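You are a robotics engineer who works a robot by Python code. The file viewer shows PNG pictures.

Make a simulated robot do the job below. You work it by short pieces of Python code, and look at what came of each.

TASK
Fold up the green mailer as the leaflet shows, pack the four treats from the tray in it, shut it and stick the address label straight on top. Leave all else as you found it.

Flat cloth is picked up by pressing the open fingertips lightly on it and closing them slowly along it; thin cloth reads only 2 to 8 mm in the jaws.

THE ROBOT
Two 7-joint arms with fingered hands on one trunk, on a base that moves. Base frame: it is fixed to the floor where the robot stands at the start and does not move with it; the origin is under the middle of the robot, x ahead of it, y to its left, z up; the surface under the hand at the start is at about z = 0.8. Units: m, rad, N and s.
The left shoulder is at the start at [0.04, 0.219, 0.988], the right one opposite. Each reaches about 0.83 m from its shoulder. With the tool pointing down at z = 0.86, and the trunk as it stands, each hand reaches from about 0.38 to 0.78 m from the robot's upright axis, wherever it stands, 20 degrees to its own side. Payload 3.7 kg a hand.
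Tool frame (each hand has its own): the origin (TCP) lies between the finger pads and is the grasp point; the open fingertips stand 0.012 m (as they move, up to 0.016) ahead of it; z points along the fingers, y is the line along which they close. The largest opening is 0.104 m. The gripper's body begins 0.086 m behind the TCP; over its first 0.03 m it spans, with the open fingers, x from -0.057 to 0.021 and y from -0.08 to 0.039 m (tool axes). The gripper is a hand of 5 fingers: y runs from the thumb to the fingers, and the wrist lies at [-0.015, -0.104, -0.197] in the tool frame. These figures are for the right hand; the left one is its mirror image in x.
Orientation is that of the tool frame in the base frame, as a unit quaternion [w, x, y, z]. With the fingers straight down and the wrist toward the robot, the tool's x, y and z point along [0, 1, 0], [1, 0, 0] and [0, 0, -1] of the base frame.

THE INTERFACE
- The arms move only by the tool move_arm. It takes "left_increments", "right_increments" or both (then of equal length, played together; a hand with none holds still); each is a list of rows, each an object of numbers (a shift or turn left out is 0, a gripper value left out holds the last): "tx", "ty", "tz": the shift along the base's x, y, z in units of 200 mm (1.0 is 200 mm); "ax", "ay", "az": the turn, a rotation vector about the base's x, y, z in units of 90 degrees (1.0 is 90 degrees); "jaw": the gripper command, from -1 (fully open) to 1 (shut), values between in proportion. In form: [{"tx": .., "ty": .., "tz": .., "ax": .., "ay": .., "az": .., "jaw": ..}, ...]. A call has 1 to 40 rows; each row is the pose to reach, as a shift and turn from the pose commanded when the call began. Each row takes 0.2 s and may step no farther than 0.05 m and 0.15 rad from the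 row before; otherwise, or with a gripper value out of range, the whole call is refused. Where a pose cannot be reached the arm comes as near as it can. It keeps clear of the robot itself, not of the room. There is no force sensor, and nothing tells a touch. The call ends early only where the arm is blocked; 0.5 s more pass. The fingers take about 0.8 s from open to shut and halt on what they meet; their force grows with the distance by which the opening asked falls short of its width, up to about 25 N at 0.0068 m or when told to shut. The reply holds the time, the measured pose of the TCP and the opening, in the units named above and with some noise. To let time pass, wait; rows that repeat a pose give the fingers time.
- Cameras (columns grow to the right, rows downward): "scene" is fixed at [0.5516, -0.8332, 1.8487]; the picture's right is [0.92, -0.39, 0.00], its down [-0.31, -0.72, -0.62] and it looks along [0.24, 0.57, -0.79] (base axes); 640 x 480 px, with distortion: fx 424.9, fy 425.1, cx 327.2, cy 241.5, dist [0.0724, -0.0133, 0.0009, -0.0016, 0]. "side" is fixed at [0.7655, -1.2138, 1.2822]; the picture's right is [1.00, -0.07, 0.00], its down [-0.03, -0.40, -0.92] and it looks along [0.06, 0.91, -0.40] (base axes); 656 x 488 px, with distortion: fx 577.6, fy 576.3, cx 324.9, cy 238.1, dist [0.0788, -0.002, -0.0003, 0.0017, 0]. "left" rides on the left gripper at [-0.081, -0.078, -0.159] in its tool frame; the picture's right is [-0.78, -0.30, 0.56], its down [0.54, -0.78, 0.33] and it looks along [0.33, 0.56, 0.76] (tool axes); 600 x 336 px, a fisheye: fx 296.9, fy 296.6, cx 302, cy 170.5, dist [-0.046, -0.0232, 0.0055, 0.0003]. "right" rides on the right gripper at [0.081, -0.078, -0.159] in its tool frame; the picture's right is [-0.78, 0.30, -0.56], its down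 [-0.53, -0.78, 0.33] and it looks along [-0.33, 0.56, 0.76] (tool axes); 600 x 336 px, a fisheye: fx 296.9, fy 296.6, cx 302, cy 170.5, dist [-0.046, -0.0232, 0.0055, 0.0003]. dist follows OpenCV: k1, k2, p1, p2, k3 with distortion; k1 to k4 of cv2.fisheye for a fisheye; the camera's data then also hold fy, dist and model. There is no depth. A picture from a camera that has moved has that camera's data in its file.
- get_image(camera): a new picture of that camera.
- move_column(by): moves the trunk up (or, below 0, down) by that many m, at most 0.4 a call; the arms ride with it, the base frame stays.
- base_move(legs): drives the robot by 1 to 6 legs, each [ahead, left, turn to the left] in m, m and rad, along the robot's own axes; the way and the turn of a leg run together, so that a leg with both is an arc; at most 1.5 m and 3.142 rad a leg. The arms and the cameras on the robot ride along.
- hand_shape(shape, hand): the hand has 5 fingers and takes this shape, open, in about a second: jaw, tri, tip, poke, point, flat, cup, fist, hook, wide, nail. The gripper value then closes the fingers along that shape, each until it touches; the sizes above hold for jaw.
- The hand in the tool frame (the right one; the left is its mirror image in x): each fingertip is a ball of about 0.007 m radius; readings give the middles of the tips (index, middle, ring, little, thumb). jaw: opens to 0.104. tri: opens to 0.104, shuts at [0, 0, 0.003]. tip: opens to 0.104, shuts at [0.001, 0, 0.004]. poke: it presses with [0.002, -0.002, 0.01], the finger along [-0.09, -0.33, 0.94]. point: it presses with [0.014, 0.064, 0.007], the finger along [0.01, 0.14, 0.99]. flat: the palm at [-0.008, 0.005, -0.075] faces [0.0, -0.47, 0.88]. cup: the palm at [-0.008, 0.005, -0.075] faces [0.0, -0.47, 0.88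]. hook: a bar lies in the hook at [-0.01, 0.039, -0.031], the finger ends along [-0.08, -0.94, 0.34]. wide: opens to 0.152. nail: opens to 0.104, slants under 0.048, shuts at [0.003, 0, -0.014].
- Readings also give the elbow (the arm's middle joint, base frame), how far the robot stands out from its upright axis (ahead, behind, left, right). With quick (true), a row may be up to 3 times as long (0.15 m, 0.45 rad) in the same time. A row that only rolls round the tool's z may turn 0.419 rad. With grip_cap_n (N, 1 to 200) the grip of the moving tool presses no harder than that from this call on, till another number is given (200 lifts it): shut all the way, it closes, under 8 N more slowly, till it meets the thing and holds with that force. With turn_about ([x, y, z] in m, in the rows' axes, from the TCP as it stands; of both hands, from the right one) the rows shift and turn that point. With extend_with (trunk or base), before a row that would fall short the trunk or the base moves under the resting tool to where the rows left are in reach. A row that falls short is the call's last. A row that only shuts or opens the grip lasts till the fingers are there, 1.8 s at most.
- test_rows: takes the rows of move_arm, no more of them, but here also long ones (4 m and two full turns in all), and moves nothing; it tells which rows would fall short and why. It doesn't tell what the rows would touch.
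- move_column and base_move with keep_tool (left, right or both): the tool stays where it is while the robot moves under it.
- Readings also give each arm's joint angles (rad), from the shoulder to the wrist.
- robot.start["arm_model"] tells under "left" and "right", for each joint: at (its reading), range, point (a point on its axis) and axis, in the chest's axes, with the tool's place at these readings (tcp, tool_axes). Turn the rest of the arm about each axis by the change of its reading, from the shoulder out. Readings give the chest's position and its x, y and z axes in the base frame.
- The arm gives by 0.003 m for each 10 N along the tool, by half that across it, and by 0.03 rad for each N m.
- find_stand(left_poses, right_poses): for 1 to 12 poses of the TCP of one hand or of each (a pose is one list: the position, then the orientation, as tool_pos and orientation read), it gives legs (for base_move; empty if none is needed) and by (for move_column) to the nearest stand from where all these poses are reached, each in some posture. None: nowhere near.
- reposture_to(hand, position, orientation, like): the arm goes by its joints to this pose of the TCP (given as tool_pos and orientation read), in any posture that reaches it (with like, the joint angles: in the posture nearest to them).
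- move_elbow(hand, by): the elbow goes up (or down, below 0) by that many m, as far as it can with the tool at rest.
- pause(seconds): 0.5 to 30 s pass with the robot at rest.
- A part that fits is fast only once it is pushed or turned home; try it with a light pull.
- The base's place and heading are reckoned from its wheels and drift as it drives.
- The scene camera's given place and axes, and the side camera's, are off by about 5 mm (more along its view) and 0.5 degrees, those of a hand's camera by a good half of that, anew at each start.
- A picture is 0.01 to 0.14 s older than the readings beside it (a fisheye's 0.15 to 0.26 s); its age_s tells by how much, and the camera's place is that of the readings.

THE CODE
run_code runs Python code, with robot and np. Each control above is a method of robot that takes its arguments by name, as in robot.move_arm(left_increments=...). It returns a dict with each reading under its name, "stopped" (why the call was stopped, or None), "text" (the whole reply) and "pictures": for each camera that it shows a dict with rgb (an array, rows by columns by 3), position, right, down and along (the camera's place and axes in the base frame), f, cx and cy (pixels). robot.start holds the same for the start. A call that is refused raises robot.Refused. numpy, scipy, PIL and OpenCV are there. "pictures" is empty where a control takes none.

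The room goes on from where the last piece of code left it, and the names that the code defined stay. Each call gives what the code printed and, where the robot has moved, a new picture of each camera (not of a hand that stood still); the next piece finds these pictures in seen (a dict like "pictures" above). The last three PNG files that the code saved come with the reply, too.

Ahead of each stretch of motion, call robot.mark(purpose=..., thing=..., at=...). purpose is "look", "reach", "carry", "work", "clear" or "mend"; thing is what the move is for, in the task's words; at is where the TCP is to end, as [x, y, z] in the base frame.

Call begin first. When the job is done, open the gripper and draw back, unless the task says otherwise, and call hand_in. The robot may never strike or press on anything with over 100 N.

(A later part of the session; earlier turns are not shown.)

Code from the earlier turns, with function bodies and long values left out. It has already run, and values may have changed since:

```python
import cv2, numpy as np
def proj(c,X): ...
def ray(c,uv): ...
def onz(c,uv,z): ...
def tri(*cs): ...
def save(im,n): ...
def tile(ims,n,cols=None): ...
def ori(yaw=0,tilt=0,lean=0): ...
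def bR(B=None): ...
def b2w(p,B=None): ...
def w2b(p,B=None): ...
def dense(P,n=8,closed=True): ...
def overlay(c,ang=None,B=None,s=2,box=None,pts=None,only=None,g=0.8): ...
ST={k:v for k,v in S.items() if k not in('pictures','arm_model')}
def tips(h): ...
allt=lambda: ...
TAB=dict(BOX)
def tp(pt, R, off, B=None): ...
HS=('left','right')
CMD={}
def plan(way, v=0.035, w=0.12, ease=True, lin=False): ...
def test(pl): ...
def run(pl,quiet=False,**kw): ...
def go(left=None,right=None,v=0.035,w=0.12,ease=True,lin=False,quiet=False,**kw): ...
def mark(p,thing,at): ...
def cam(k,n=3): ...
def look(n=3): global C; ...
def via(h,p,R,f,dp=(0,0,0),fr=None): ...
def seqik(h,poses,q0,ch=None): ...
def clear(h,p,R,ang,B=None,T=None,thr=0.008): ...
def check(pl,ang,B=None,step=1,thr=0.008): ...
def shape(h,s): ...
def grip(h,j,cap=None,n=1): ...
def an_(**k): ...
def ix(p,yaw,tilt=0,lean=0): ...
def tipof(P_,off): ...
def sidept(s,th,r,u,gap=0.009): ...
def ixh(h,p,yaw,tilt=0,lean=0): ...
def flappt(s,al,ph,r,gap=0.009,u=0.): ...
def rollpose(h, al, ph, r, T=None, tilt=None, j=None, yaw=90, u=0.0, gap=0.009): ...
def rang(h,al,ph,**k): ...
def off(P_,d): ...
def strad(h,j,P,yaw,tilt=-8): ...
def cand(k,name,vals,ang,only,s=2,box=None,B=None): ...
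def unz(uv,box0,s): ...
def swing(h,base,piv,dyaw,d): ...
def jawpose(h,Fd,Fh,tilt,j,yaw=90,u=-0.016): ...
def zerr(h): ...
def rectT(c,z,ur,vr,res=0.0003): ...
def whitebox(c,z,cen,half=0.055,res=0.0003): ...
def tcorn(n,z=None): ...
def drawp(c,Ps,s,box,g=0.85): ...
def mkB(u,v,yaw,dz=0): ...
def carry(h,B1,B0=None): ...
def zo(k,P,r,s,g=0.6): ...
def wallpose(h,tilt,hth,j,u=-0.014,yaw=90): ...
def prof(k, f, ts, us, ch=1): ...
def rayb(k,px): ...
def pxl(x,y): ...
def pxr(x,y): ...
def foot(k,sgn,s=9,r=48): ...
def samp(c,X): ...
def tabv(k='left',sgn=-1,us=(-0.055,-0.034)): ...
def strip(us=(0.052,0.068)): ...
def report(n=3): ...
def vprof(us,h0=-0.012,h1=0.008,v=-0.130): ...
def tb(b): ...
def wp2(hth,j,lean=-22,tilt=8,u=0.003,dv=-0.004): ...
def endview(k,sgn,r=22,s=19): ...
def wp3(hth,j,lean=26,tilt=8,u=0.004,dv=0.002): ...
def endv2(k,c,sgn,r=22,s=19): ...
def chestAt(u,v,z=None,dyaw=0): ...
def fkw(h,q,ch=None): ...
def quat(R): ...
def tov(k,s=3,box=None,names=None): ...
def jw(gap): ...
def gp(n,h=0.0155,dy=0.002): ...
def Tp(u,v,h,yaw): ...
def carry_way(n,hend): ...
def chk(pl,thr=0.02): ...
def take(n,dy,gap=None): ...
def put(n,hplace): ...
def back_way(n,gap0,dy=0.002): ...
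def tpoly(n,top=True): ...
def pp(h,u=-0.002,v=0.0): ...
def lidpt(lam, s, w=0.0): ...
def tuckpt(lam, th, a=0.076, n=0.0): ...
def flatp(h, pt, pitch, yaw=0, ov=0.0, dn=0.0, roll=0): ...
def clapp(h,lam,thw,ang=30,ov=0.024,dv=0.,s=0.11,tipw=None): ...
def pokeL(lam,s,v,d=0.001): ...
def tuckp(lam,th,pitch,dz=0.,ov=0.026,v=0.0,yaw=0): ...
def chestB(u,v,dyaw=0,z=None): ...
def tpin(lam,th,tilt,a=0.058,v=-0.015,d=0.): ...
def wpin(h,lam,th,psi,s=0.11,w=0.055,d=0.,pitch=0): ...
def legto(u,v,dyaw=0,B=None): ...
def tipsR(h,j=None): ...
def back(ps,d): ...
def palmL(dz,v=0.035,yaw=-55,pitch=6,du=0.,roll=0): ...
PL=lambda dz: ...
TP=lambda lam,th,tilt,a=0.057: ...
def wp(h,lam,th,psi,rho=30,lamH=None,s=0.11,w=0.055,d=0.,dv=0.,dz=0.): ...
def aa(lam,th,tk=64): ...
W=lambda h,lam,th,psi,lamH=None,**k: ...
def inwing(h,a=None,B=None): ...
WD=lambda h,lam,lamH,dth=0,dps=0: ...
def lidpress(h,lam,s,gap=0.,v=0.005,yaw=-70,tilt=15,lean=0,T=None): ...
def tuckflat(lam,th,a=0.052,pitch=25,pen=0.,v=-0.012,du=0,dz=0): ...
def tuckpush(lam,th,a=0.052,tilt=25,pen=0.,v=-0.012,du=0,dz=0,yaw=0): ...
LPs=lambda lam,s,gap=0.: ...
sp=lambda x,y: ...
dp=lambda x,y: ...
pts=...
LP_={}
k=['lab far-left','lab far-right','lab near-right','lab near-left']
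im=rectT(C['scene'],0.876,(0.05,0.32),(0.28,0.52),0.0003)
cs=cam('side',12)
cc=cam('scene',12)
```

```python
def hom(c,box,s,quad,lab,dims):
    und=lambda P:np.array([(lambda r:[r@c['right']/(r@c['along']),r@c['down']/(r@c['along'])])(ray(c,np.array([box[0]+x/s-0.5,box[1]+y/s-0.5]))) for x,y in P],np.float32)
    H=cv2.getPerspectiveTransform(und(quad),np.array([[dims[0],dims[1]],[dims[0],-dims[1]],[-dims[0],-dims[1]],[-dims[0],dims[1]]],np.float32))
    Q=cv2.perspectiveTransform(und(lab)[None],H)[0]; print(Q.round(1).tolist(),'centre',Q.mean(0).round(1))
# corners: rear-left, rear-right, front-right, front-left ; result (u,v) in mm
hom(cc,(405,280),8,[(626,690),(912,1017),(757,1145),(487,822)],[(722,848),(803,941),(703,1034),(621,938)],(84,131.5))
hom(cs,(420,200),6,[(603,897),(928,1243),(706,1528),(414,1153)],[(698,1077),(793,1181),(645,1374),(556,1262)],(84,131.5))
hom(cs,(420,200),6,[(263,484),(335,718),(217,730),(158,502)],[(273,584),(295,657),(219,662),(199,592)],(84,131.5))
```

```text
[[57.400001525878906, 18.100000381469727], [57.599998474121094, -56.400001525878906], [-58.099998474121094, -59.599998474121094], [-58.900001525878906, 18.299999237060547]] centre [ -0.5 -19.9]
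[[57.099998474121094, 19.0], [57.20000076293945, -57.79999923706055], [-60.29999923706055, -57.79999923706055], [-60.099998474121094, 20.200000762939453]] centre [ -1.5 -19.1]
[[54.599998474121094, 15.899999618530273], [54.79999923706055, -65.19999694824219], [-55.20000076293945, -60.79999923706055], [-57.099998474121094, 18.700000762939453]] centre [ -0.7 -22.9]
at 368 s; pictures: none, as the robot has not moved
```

```python
LB=mkB(0.1293,0.346,22); LB['z']=0.8725     # frame on the middle of the label's free edge
labp=lambda d,tilt=62,dz=0.,v=0.:tp([d,v,dz],ori(0,tilt),[0,0,0.003],LB)
AS=an_(lid=91.5,tuck=90,wL=90,wR=90)
GL=labp(0.015); PG=labp(-0.04,58,0.012)
print(clear('left',*GL,AS,None,tipsR('left',0.1),0.05),clear('left',*PG,AS,None,tipsR('left',0.1),0.05))
seqik('left',[('mid',via('left',*PG,0.5,(0,0,0.08))),('pre',PG),('g',GL)],ST['left_joint angles'])
p0,R0=CMD['left']
wl=[(p0+[0,0,0.03],R0,0.6),via('left',*PG,0.35,(0,0,0.08),0.3)+(0.2,),via('left',*PG,0.75,(-0.02,0,0.07),0.75)+(0.1,),PG+(0.1,)]
RW=tp([0.01,-0.16,0.17],ori(65,10),[0,0,0])
wr=[via('right',*RW,0.1,(0,-0.01,0.015),0.05),via('right',*RW,0.4,(-0.03,-0.03,0.03),0.35),via('right',*RW,0.8,(-0.01,-0.01,0.01),0.78),RW]
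pl=plan({'left':wl,'right':wr},v=0.04,w=0.14); check(pl,AS,thr=0.025); r=test(pl)
```

```text
['table-wrist 23'] ['table-th 50']
mid      [ 2.2   1.51 -2.54  2.16  0.02 -0.47  1.3 ] err 0.000 elb [-0.29  0.36  0.37] wr [-0.12  0.14  0.28]
pre      [ 1.55  1.37 -2.54  1.65 -0.61 -1.37  2.62] err 0.000 elb [-0.26  0.34  0.35] wr [-0.12  0.26  0.1 ]
g        [ 1.42  1.18 -2.53  1.34 -0.54 -1.35  2.82] err 0.000 elb [-0.22  0.31  0.33] wr [-0.07  0.28  0.07]
0 palm/f0 83  l:['lid-th 13'] r:[]
1 f0/f0 84  l:[] r:[]
2 f0/f0 97  l:[] r:[]
3 f0/f0 128  l:[] r:[]
4 f0/f0 171  l:[] IK0.028 r:[]
5 f0/f0 218  l:[] IK0.057 r:[]
6 f0/f0 260  l:[] r:[]
7 f0/f0 296  l:[] r:[]
8 cam/cam 327  l:[] r:[]
9 cam/cam 351  l:[] r:[]
10 cam/cam 376  l:[] r:[]
11 cam/f0 396  l:[] r:[]
12 cam/f0 413  l:[] r:[]
13 cam/f0 428  l:[] r:[]
14 cam/f0 445  l:[] r:[]
15 cam/f0 462  l:[] r:[]
16 cam/f0 480  l:[] r:[]
17 cam/f0 501  l:[] r:[]
18 cam/f0 511  l:[] r:[]
TEST 19 rows: left hand would fall short: row 6, 7, 8, 9, 10, 11, 12, 13, 14, 15, 16, 17, 18, 19 (row 6: joint 3, 7 at its end (1 is at the shoulder); short by 0.046 m and 0.122 rad; another posture of the arm reaches the last pose; with extend_with the robot looks for a place from which the rows are in reach)
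left fingertips at the last pose, as now bent (base frame): [[0.646, 0.48, 0.887], [0.63, 0.492, 0.885], [0.584, 0.482, 0.911], [0.573, 0.488, 0.913], [0.642, 0.487, 0.896]]
right fingertips at the last pose, as now bent (base frame): [[0.643, -0.21, 0.975], [0.659, -0.218, 0.975], [0.646, -0.273, 1.0
at 368 s; pictures: scene, side
```

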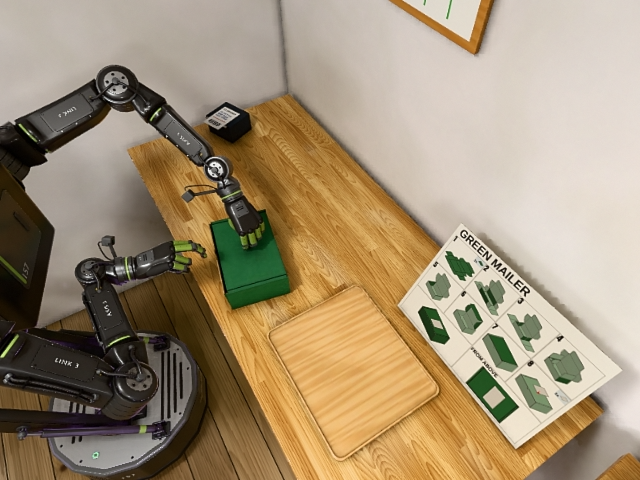

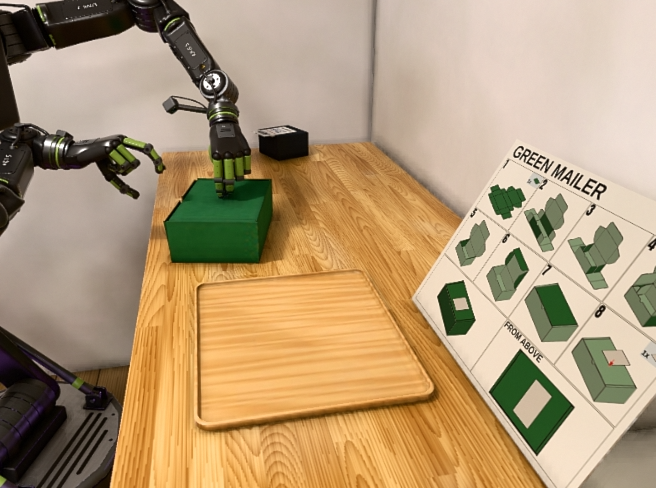

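```python
def Tq(u,v,h,yaw,tilt): return tp([u,v,h],ori(yaw,tilt),[0,0,0],TAB)
print(w2b(p0,TAB),w2b(PG[0],TAB))
cands={'tilt first':[(p0+[0,0,0.03],ori(-75,12).T.T if 0 else bR()@ori(-75,14),0.6),Tq(0.02,-0.14,0.17,-75,42)+(0.2,),Tq(0.06,0.10,0.18,-30,55)+(0.1,),Tq(0.085,0.27,0.13,10,58)+(0.1,),PG+(0.1,)],
 'tilt first b':[(p0+[0,0,0.03],bR()@ori(-73,14),0.6),Tq(0.03,-0.12,0.17,-65,35)+(0.2,),Tq(0.08,0.10,0.18,-25,50)+(0.1,),Tq(0.09,0.27,0.13,10,56)+(0.1,),PG+(0.1,)]}
for n,wl in cands.items():
    pl=plan({'left':wl},v=0.045,w=0.14); print(n); r=test(pl)
    seqik('left',[(str(i),x[:2]) for i,x in enumerate(pl['left'])][::2]+[('g',GL)],ST['left_joint angles'])
for q0 in([0.6,0.6,-0.8,1.6,0,-1.2,1.3],[1.0,0.8,-1.5,1.5,-0.5,-1.2,2.0]):
    seqik('left',[('pre',PG),('g',GL),('lift',labp(0.0,62,0.08)),('mid',Tq(0.03,0.05,0.17,5,65)),('place',tp([-0.045,-0.0195,0.115],ori(0,68),[0,0,0]))],q0)
```

```text
[ 0.0039 -0.235   0.0905] [0.0899 0.3301 0.0846]
tilt first
TEST 19 rows: every row is in reach
left fingertips at the last pose, as now bent (base frame): [[0.646, 0.48, 0.887], [0.63, 0.492, 0.885], [0.584, 0.482, 0.911], [0.573, 0.488, 0.913], [0.642, 0.487, 0.896]]
0        [ 1.83  0.53 -2.27  1.48 -0.34  0.41  1.98] err 0.000 elb [-0.12  0.13  0.42] wr [ 0.01 -0.09  0.28]
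2        [ 1.73  0.79 -2.06  1.64 -0.29  0.3   1.81] err 0.000 elb [-0.14  0.2   0.39] wr [-0.   -0.03  0.28]
4        [ 1.37  1.08 -1.65  1.74 -0.17  0.32  1.51] err 0.000 elb [-0.19  0.28  0.33] wr [-0.02  0.05  0.25]
6        [ 0.92  1.27 -1.21  1.87  0.08  0.19  1.19] err 0.000 elb [-0.25  0.33  0.3 ] wr [-0.06  0.11  0.24]
8        [ 0.    1.31 -0.28  1.95  0.5   0.12  0.69] err 0.000 elb [-0.31  0.36  0.28] wr [-0.09  0.17  0.23]
10       [-0.42  1.09  0.25  1.97  0.52  0.05  0.56] err 0.000 elb [-0.38  0.36  0.23] wr [-0.12  0.22  0.21]
12       [-0.42  0.84  0.41  1.98  0.44 -0.11  0.47] err 0.000 elb [-0.42  0.33  0.17] wr [-0.14  0.24  0.2 ]
14       [-0.31  0.58  0.5   1.93  0.29 -0.22  0.37] err 0.000 elb [-0.43  0.27  0.11] wr [-0.14  0.24  0.17]
16       [-0.15  0.36  0.6   1.82  0.1  -0.23  0.29] err 0.000 elb [-0.42  0.2   0.07] wr [-0.13  0.25  0.14]
18       [-0.03  0.24  0.71  1.65 -0.03 -0.13  0.23] err 0.000 elb [-0.39  0.16  0.06] wr [-0.12  0.26  0.1 ]
g        [ 0.13  0.32  0.69  1.34 -0.05  0.08  0.21] err 0.000 elb [-0.34  0.16  0.07] wr [-0.07  0.28  0.07]
tilt first b
TEST 17 rows: every row is in reach
left fingertips at the last pose, as now bent (base frame): [[0.646, 0.48, 0.887], [0.63, 0.492, 0.885], [0.584, 0.482, 0.911], [0.573, 0.488, 0.913], [0.642, 0.487, 0.896]]
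0        [ 1.84  0.53 -2.28  1.49 -0.35  0.38  2.  ] err 0.000 elb [-0.12  0.13  0.43] wr [ 0.01 -0.09  0.28]
2        [ 1.84  0.79 -2.19  1.72 -0.33  0.17  1.94] err 0.000 elb [-0.14  0.21  0.41] wr [-0.02 -0.03  0.29]
4        [ 1.58  1.15 -1.89  1.86 -0.34  0.1   1.8 ] err 0.000 elb [-0.2   0.3   0.36] wr [-0.04  0.07  0.27]
6        [ 1.14  1.37 -1.44  1.96 -0.49 -0.06  1.86] err 0.000 elb [-0.26  0.34  0.33] wr [-0.07  0.13  0.26]
8        [ 0.48  1.5  -0.86  1.98 -1.   -0.28  2.39] err 0.000 elb [-0.3   0.37  0.34] wr [-0.1   0.18  0.24]
10       [ 0.36  1.63 -0.9   1.99 -1.   -0.61  2.5 ] err 0.000 elb [-0.32  0.37  0.37] wr [-0.12  0.21  0.22]
12       [ 0.31  1.63 -0.97  1.94 -0.88 -0.89  2.45] err 0.000 elb [-0.32  0.37  0.37] wr [-0.13  0.23  0.19]
14       [ 0.27  1.55 -1.02  1.83 -0.79 -1.11  2.43] err 0.000 elb [-0.31  0.37  0.34] wr [-0.13  0.25  0.15]
16       [ 0.25  1.43 -1.04  1.65 -0.76 -1.22  2.44] err 0.000 elb [-0.31  0.36  0.31] wr [-0.12  0.26  0.1 ]
g        [ 0.34  1.26 -1.01  1.34 -0.9  -1.09  2.51] err 0.000 elb [-0.29  0.34  0.26] wr [-0.07  0.28  0.07]
pre      [-0.14  1.36 -0.55  1.65 -0.82 -1.15  2.36] err 0.000 elb [-0.33  0.37  0.29] wr [-0.12  0.26  0.1 ]
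g        [ 0.05  1.16 -0.54  1.34 -1.03 -0.96  2.4 ] err 0.000 elb [-0.31  0.34  0.23] wr [-0.07  0.28  0.07]
lift     [-0.11  1.42 -0.44  1.63 -0.77 -1.06  2.32] err 0.000 elb [-0.32  0.37  0.31] wr [-0.09  0.28  0.15]
mid      [ 0.06  0.98 -0.62  2.2  -1.   -1.27  1.65] err 0.000 elb [-0.32  0.31  0.18] wr [-0.19  0.05  0.16]
place    [ 0.3   0.27 -1.07  1.81 -1.4  -1.18  1.52] err 0.000 elb [-0.31  0.11  0.07] wr [-0.26 -0.18  0.09]
pre      [ 0.73  1.45 -1.58  1.65 -0.72 -1.27  2.5 ] err 0.000 elb [-0.29  0.36  0.32] wr [-0.12  0.26  0.1 ]
g        [ 0.75  1.3  -1.57  1.34 -0.79 -1.19  2.6 ] err 0.000 elb [-0.27  0.34  0.29] wr [-0.07  0.28  0.07]
lift     [ 0.84  1.5  -1.51  1.63 -0.71 -1.15  2.43] err 0.000 elb [-0.3   0.36  0.34] wr [-0.09  0.28  0.15]
mid      [ 0.83  1.18 -1.55  2.2  -0.85 -1.62  1.91] err 0.000 elb [-0.24  0.31  0.27] wr [-0.19  0.05  0.16]
place    [ 0.81  0.37 -1.67  1.81 -1.04 -1.68  1.7 ] err 0.000 elb [-0.19  0.1   0.15] wr [-0.26 -0.18  0.09]
at 368 s; pictures: scene, side
```

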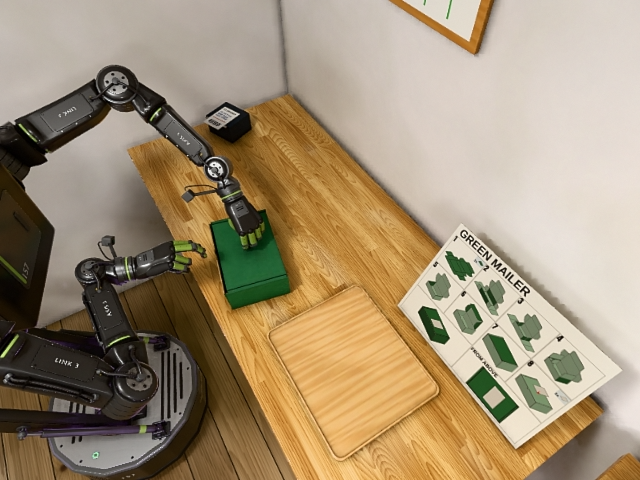

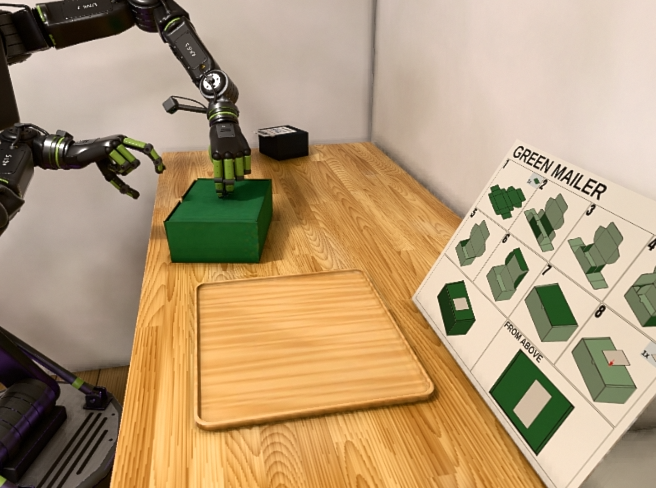

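```python
wl=cands['tilt first b']
mark('clear','lid of the green mailer',wl[0][0])
go(left=[(p0+[0,0,0.012],R0,0.85),wl[0]],v=0.015)
look(4)
tile([overlay(C['side'],None,s=6,box=(140,130,300,275),g=0.55),overlay(C['right'],None,s=3,box=(70,20,400,336),g=0.55)],'a.png')
```

```text
left box [  2.624    1.2633 121.5   ] err mm [-1.4051 -0.7192  0.9757] rot [ 0.26 -0.11  0.32] gap 0.01 q [ 1.85  0.57 -2.26  1.54 -0.35  0.34  2.  ] elbowT [-0.124  0.138  0.426]
right box [-140.316   -33.4276  130.6   ] err mm [-1.1332  0.6231  1.2634] rot [0.2  0.08 0.01] gap 0.0597 q [ 0.86  0.34 -1.66  2.25 -0.63 -1.81  1.43] elbowT [-0.377 -0.495  0.161]
t 369.0 chest [0.0924, -0.0496, 1.1635]
at 370 s; pictures: scene, left, side, a.png
```

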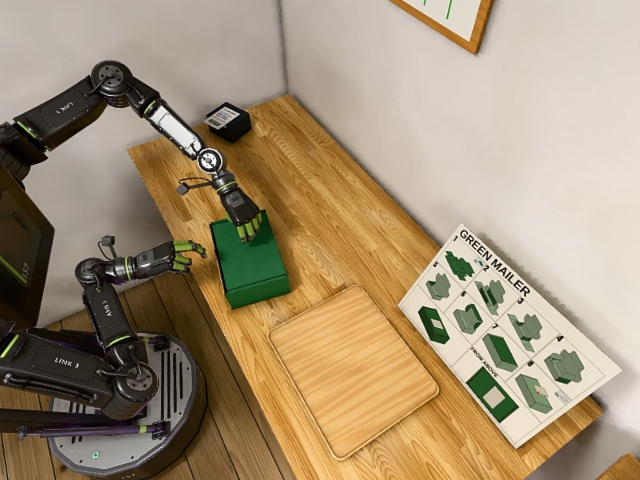

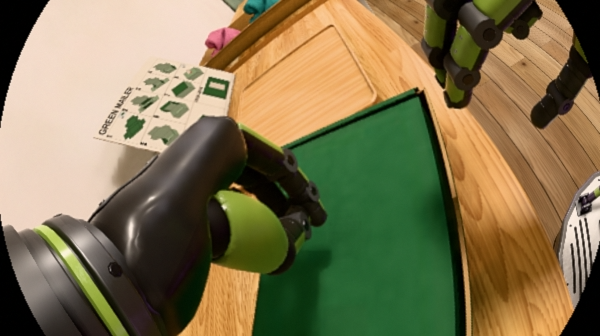

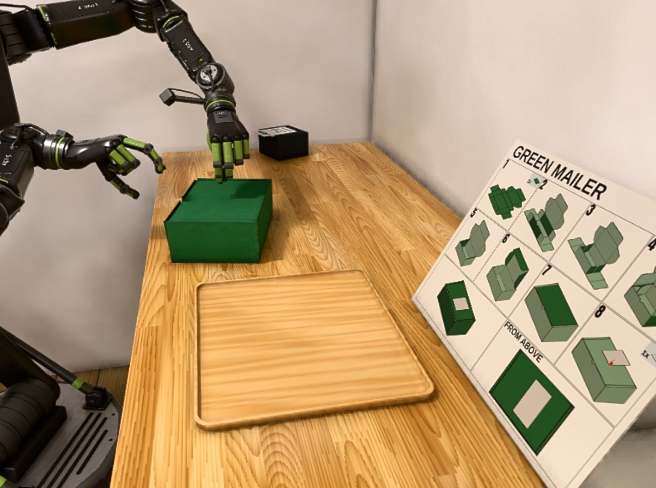

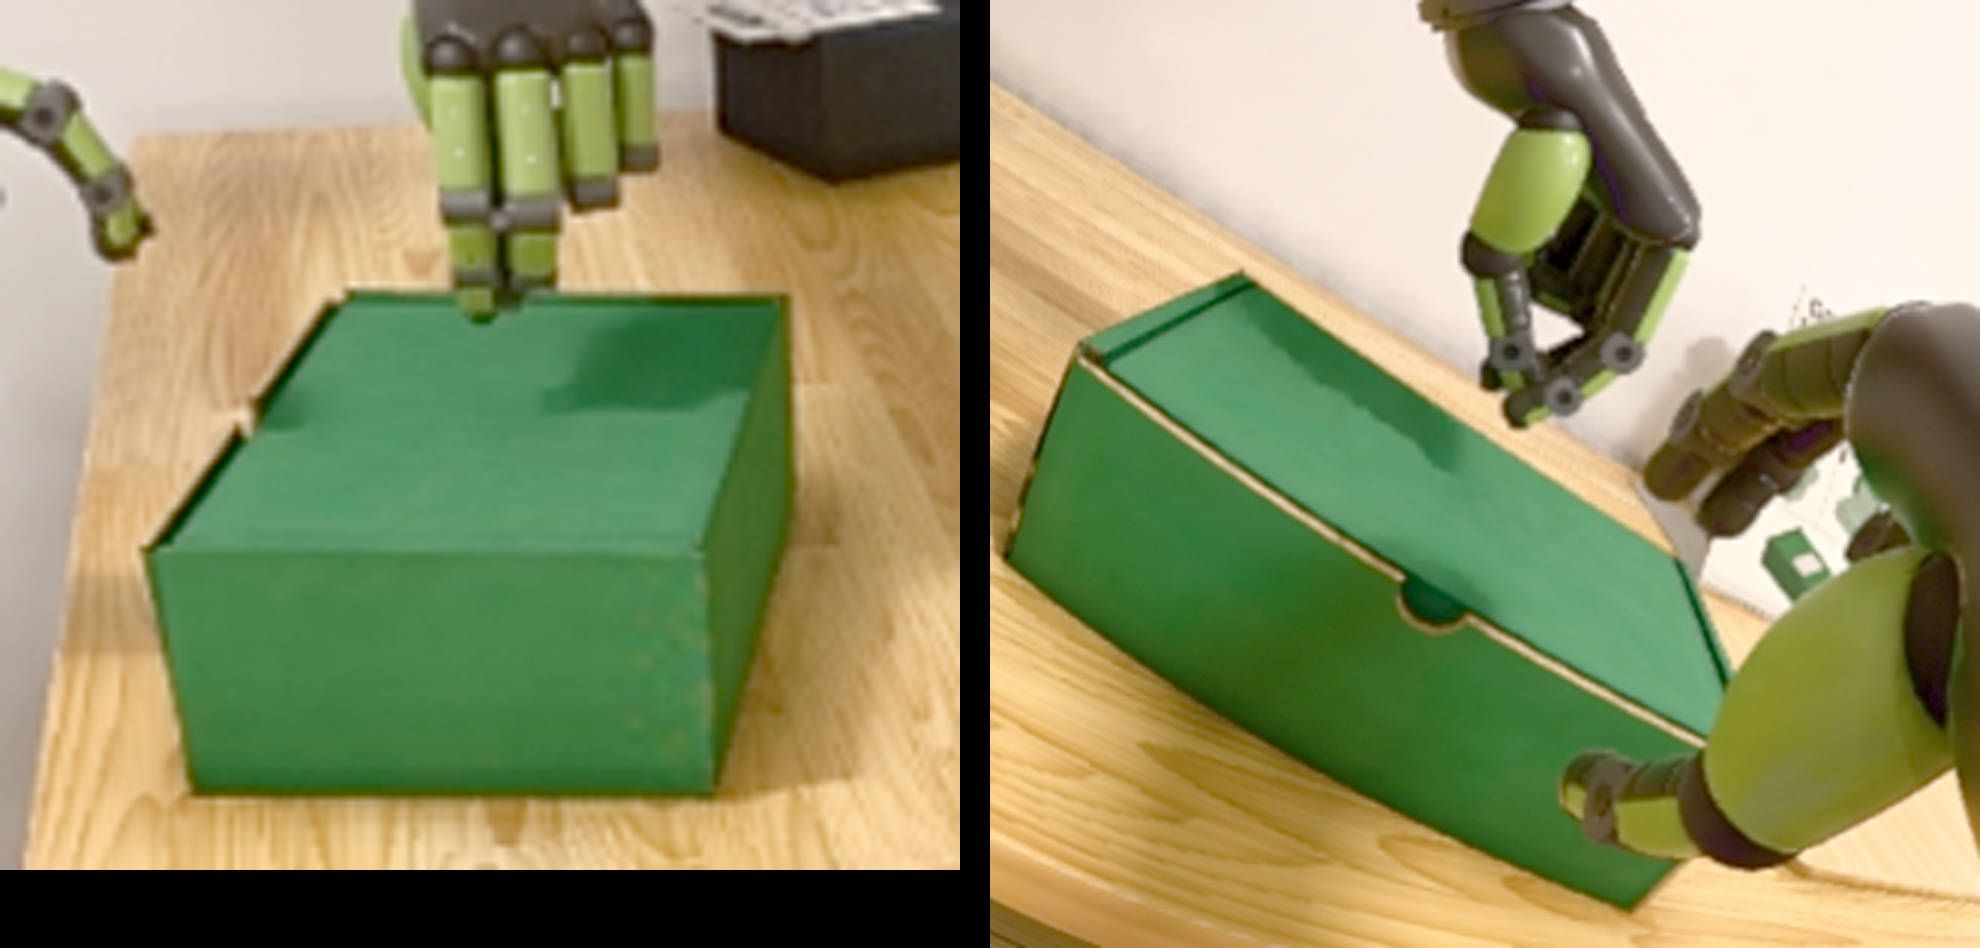

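```python
RW=flatp('right',[0.02,-0.11,0.15],18,yaw=65); print(w2b(RW[0]))
wl=[Tq(0.03,-0.12,0.17,-65,35)+(-0.3,),Tq(0.08,0.10,0.18,-25,50)+(-0.3,),Tq(0.09,0.27,0.13,10,56)+(-0.05,),PG+(0.05,)]
wr=[via('right',*RW,0.25,(-0.02,-0.02,0.02),0.2),via('right',*RW,0.55,(-0.025,-0.02,0.025),0.5),via('right',*RW,0.85,(-0.01,-0.005,0.01),0.83),RW]
pl=plan({'left':wl,'right':wr},v=0.045,w=0.14); check(pl,AS,thr=0.025,step=2); r=test(pl)
bad=[i for h in HS for i,x in enumerate(pl[h]) if clear(h,x[0],x[1],AS,None,tipsR(h,x[2]),0.018)]
print(bad)
if 'every row' in r['text'] and not bad:
    mark('reach','address label',GL[0]); run(pl)
    look(4); save(overlay(C['left'],None,s=3,pts=allt()),'a.png')
```

```text
[-0.0332 -0.1971  0.1131]
0 f0/f0 101  l:[] r:[]
2 f0/f0 145  l:[] r:[]
4 f0/f0 217  l:[] r:[]
6 f0/f0 308  l:[] r:[]
8 cam/cam 376  l:[] r:[]
10 cam/f0 416  l:[] r:[]
12 cam/f0 449  l:[] r:[]
14 cam/f0 489  l:[] r:[]
16 cam/f0 529  l:[] r:[]
TEST 17 rows: every row is in reach
left fingertips at the last pose, as now bent (base frame): [[0.645, 0.479, 0.889], [0.629, 0.491, 0.886], [0.584, 0.482, 0.911], [0.573, 0.488, 0.913], [0.64, 0.486, 0.897]]
right fingertips at the last pose, as now bent (base frame): [[0.597, -0.243, 0.918], [0.613, -0.252, 0.918], [0.6, -0.307, 0.968], [0.608, -0.314, 0.975], [0.568, -0.312, 0.905]]
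[]
left box [-39.2179 572.6392  84.2   ] err mm [-1.6968  0.6528 -0.3898] rot [-0.25  0.24  0.03] gap 0.0488 q [ 0.55  1.46 -1.38  1.66 -0.72 -1.26  2.48] elbowT [-0.298  0.362  0.317]
right box [ -35.1853 -196.0635  114.6   ] err mm [-1.9839  1.0525  1.4747] rot [ 0.34  0.09 -0.19] gap 0.0597 q [ 1.36  0.86 -1.48  1.55  1.97 -0.82 -0.77] elbowT [-0.432 -0.625  0.316]
t 377.3 chest [0.0927, -0.0506, 1.1649]
at 377 s; pictures: scene, right, left, side, a.png
```

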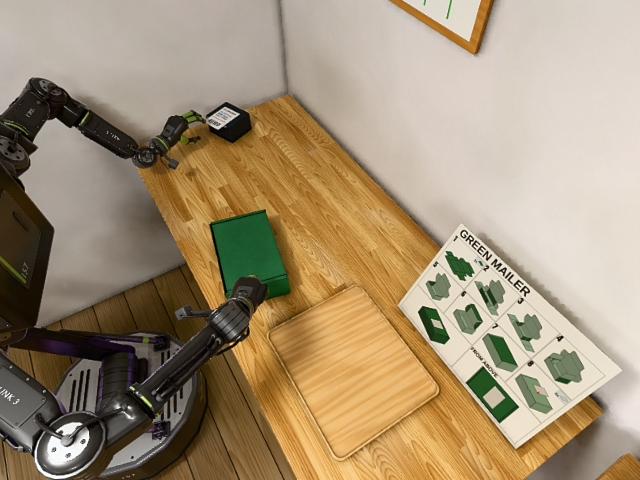

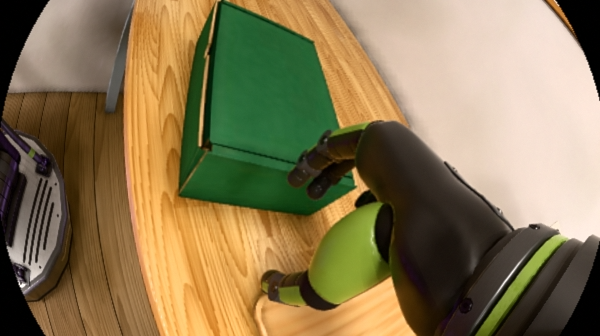

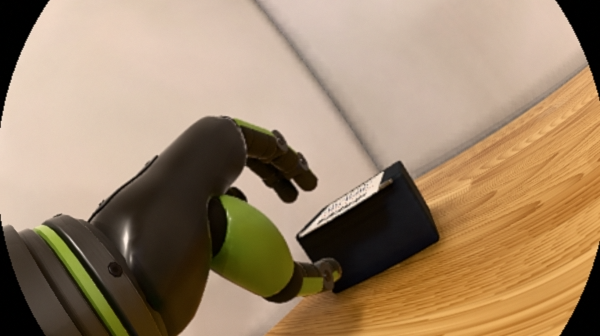

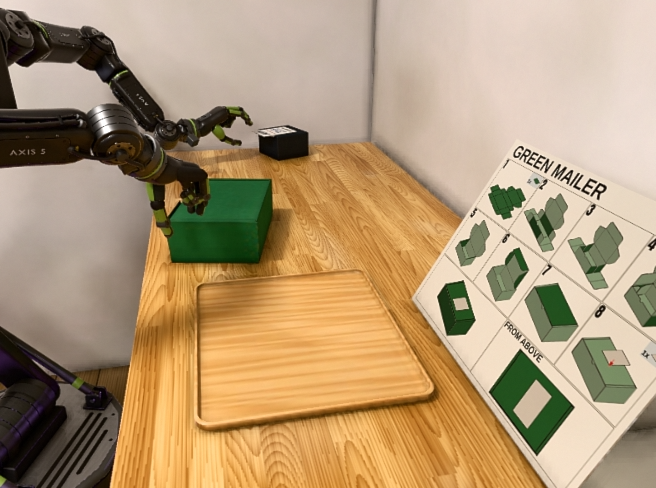

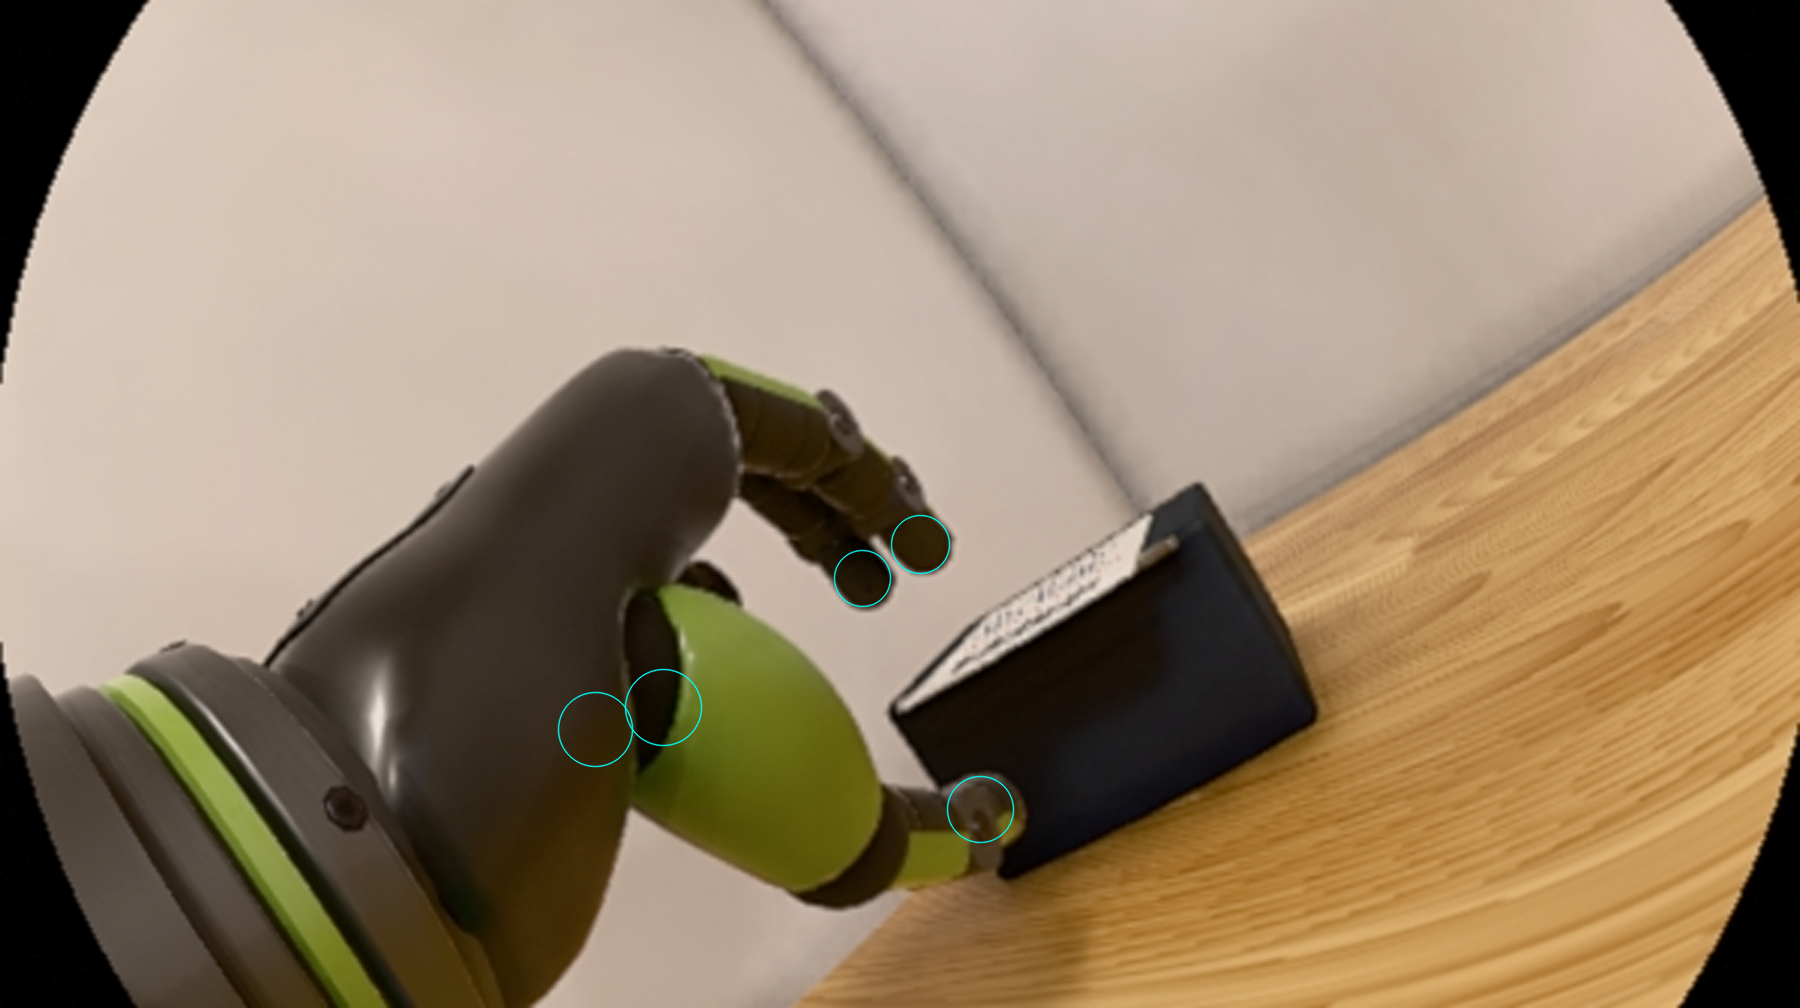

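```python
def labpoly(B,L=0.115,Wd=0.0765): return np.array([b2w(p,B) for p in([0,Wd/2,0],[L,Wd/2,0],[L,-Wd/2,0],[0,-Wd/2,0],[0,Wd/2,0])])
def ov2(c,polys_,s,box,g=0.7,pts=None):
    im=overlay(c,None,s=s,box=box,pts=pts,g=g)
    for Pq in polys_:
        uv=(proj(c,dense(Pq))-box[:2]+0.5)*s-0.5
        for a_,b_ in zip(uv[:-1],uv[1:]): cv2.line(im,tuple((a_*16).astype(int).tolist()),tuple((b_*16).astype(int).tolist()),(255,60,255),1,cv2.LINE_AA,4)
    return im
look(6)
blk=np.array([LP_[k] for k in('blk top far-right','blk top near-right','blk bot near-right','blk bot near-left')])
save(ov2(C['left'],[labpoly(LB),blk],9,(280,150,450,300),0.55,allt()),'a.png')
tile([ov2(C['scene'],[labpoly(LB)],10,(165,92,255,152),0.7,allt()),ov2(C['side'],[labpoly(LB)],10,(215,100,315,165),0.7,allt())],'b.png')
```

```text
at 377 s; pictures: a.png, b.png
```

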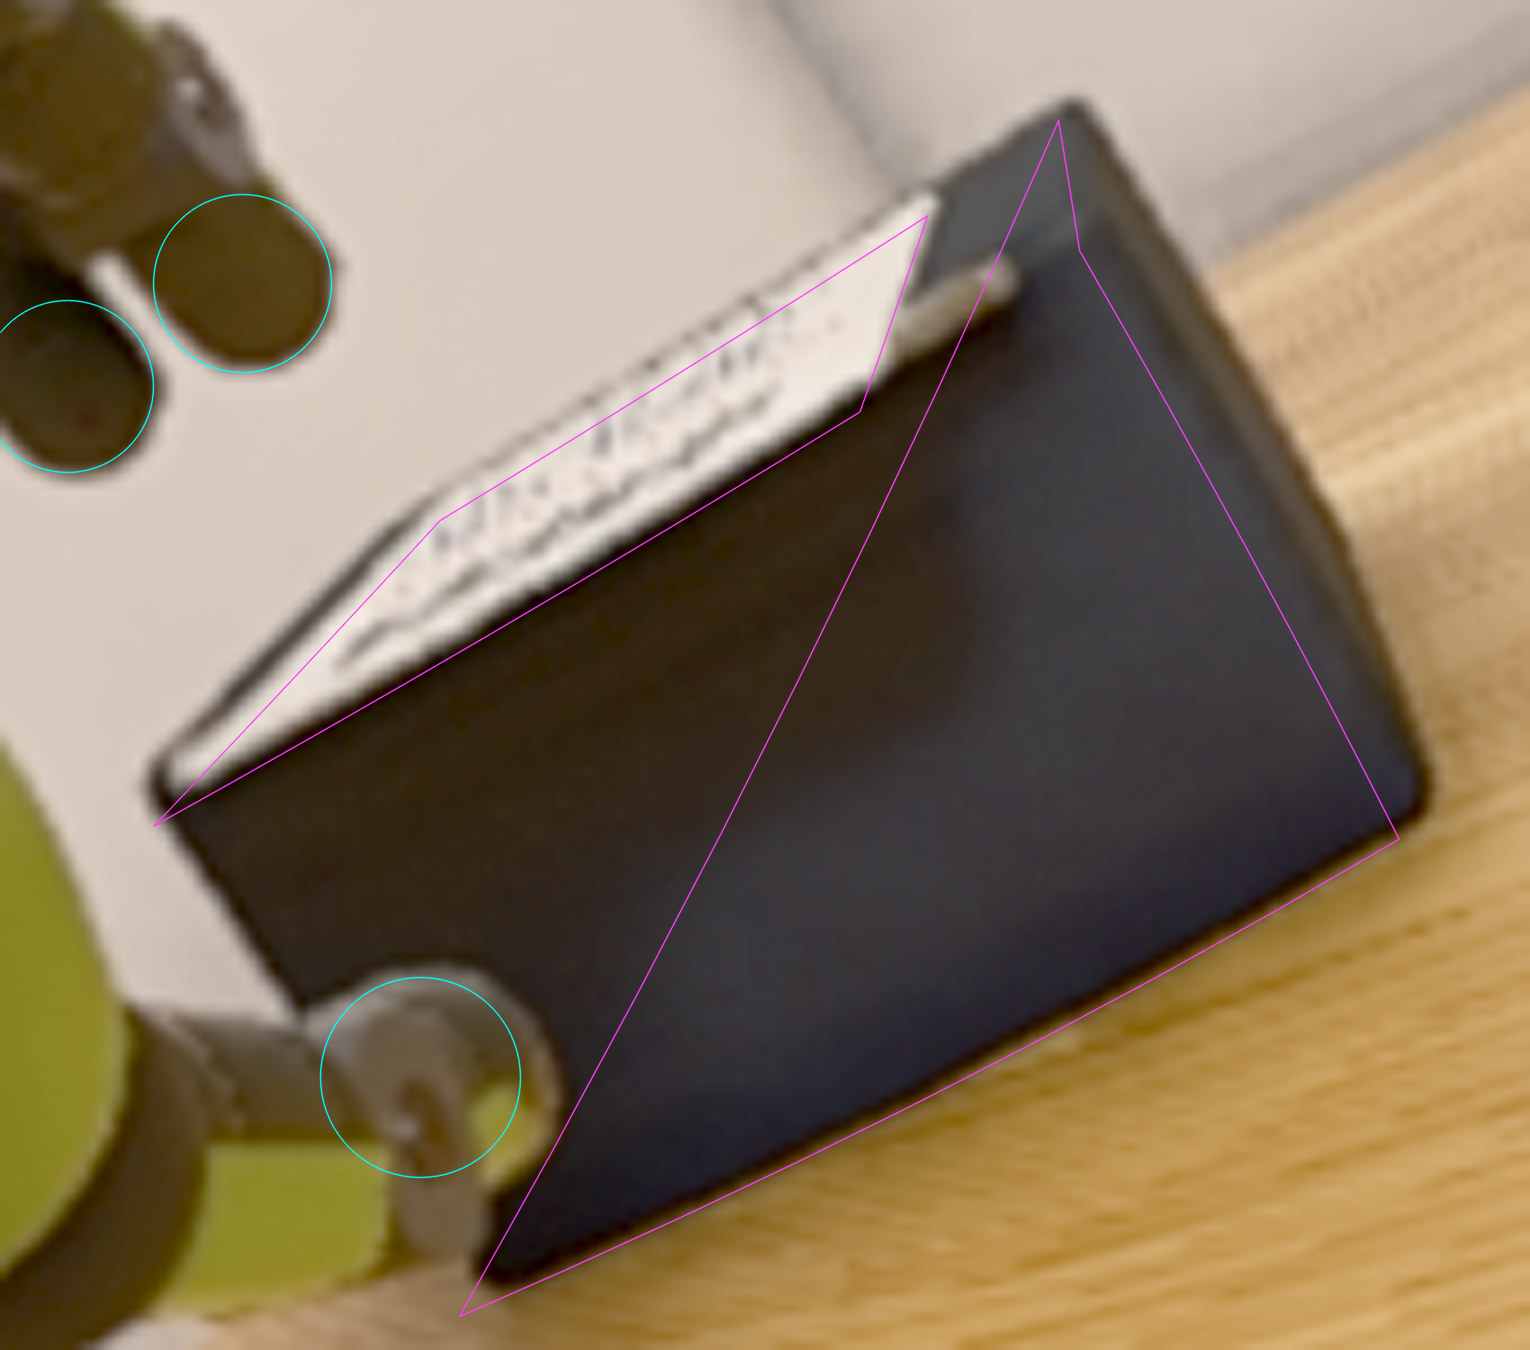

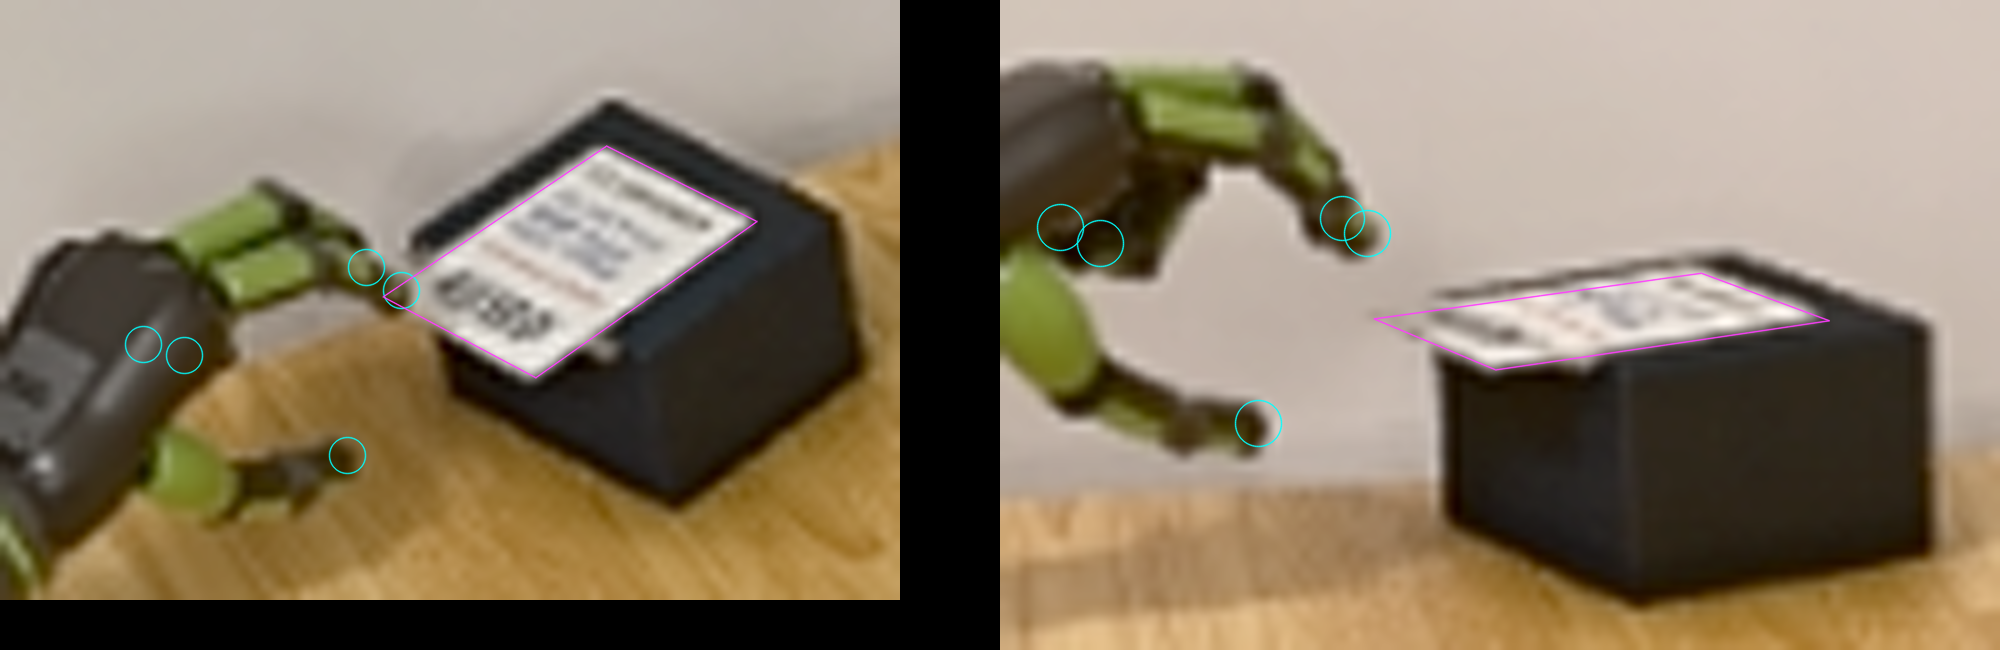

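```python
q=b2w([0.002,0,0],LB); LB.update(x=q[0],y=q[1],z=0.8742)
GL=labp(0.015)
pl=plan({'left':[labp(-0.012,61,0.003)+(0.15,),GL+(0.45,)]},v=0.018,w=0.08); r=test(pl)
if 'every row' in r['text']:
    mark('reach','address label',GL[0]); run(pl)
    look(4); print((w2b(tips('left'),LB)*1000).round(1))
    save(ov2(C['left'],[labpoly(LB)],6,(200,110,450,320),0.55,allt()),'a.png')
    tile([ov2(C['scene'],[],10,(165,92,255,165),0.7,allt()),ov2(C['side'],[],10,(205,100,305,165),0.7,allt())],'b.png')
```

```text
TEST 5 rows: every row is in reach
left fingertips at the last pose, as now bent (base frame): [[0.71, 0.516, 0.902], [0.701, 0.532, 0.902], [0.632, 0.51, 0.896], [0.621, 0.516, 0.898], [0.678, 0.508, 0.846]]
left box [  7.0807 602.8211  73.1   ] err mm [-2.1096 -1.6482 -1.0084] rot [-0.29  0.35  0.15] gap 0.0261 q [ 0.58  1.31 -1.34  1.36 -0.82 -1.15  2.56] elbowT [-0.275  0.342  0.28 ]
right box [ -33.6056 -195.7401  114.4   ] err mm [-0.4042  1.376   1.2747] rot [ 0.35  0.19 -0.07] gap 0.0597 q [ 1.35  0.86 -1.48  1.55  1.97 -0.82 -0.77] elbowT [-0.432 -0.625  0.316]
t 379.3 chest [0.0932, -0.0505, 1.1649]
[[ 23.6 -10.   17. ]
 [ 22.7   8.8  16.7]
 [-41.6  24.6  19.9]
 [-48.5  36.7  22.5]
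 [  2.1  -0.3 -20.7]]
at 379 s; pictures: scene, left, side, a.png, b.png
```

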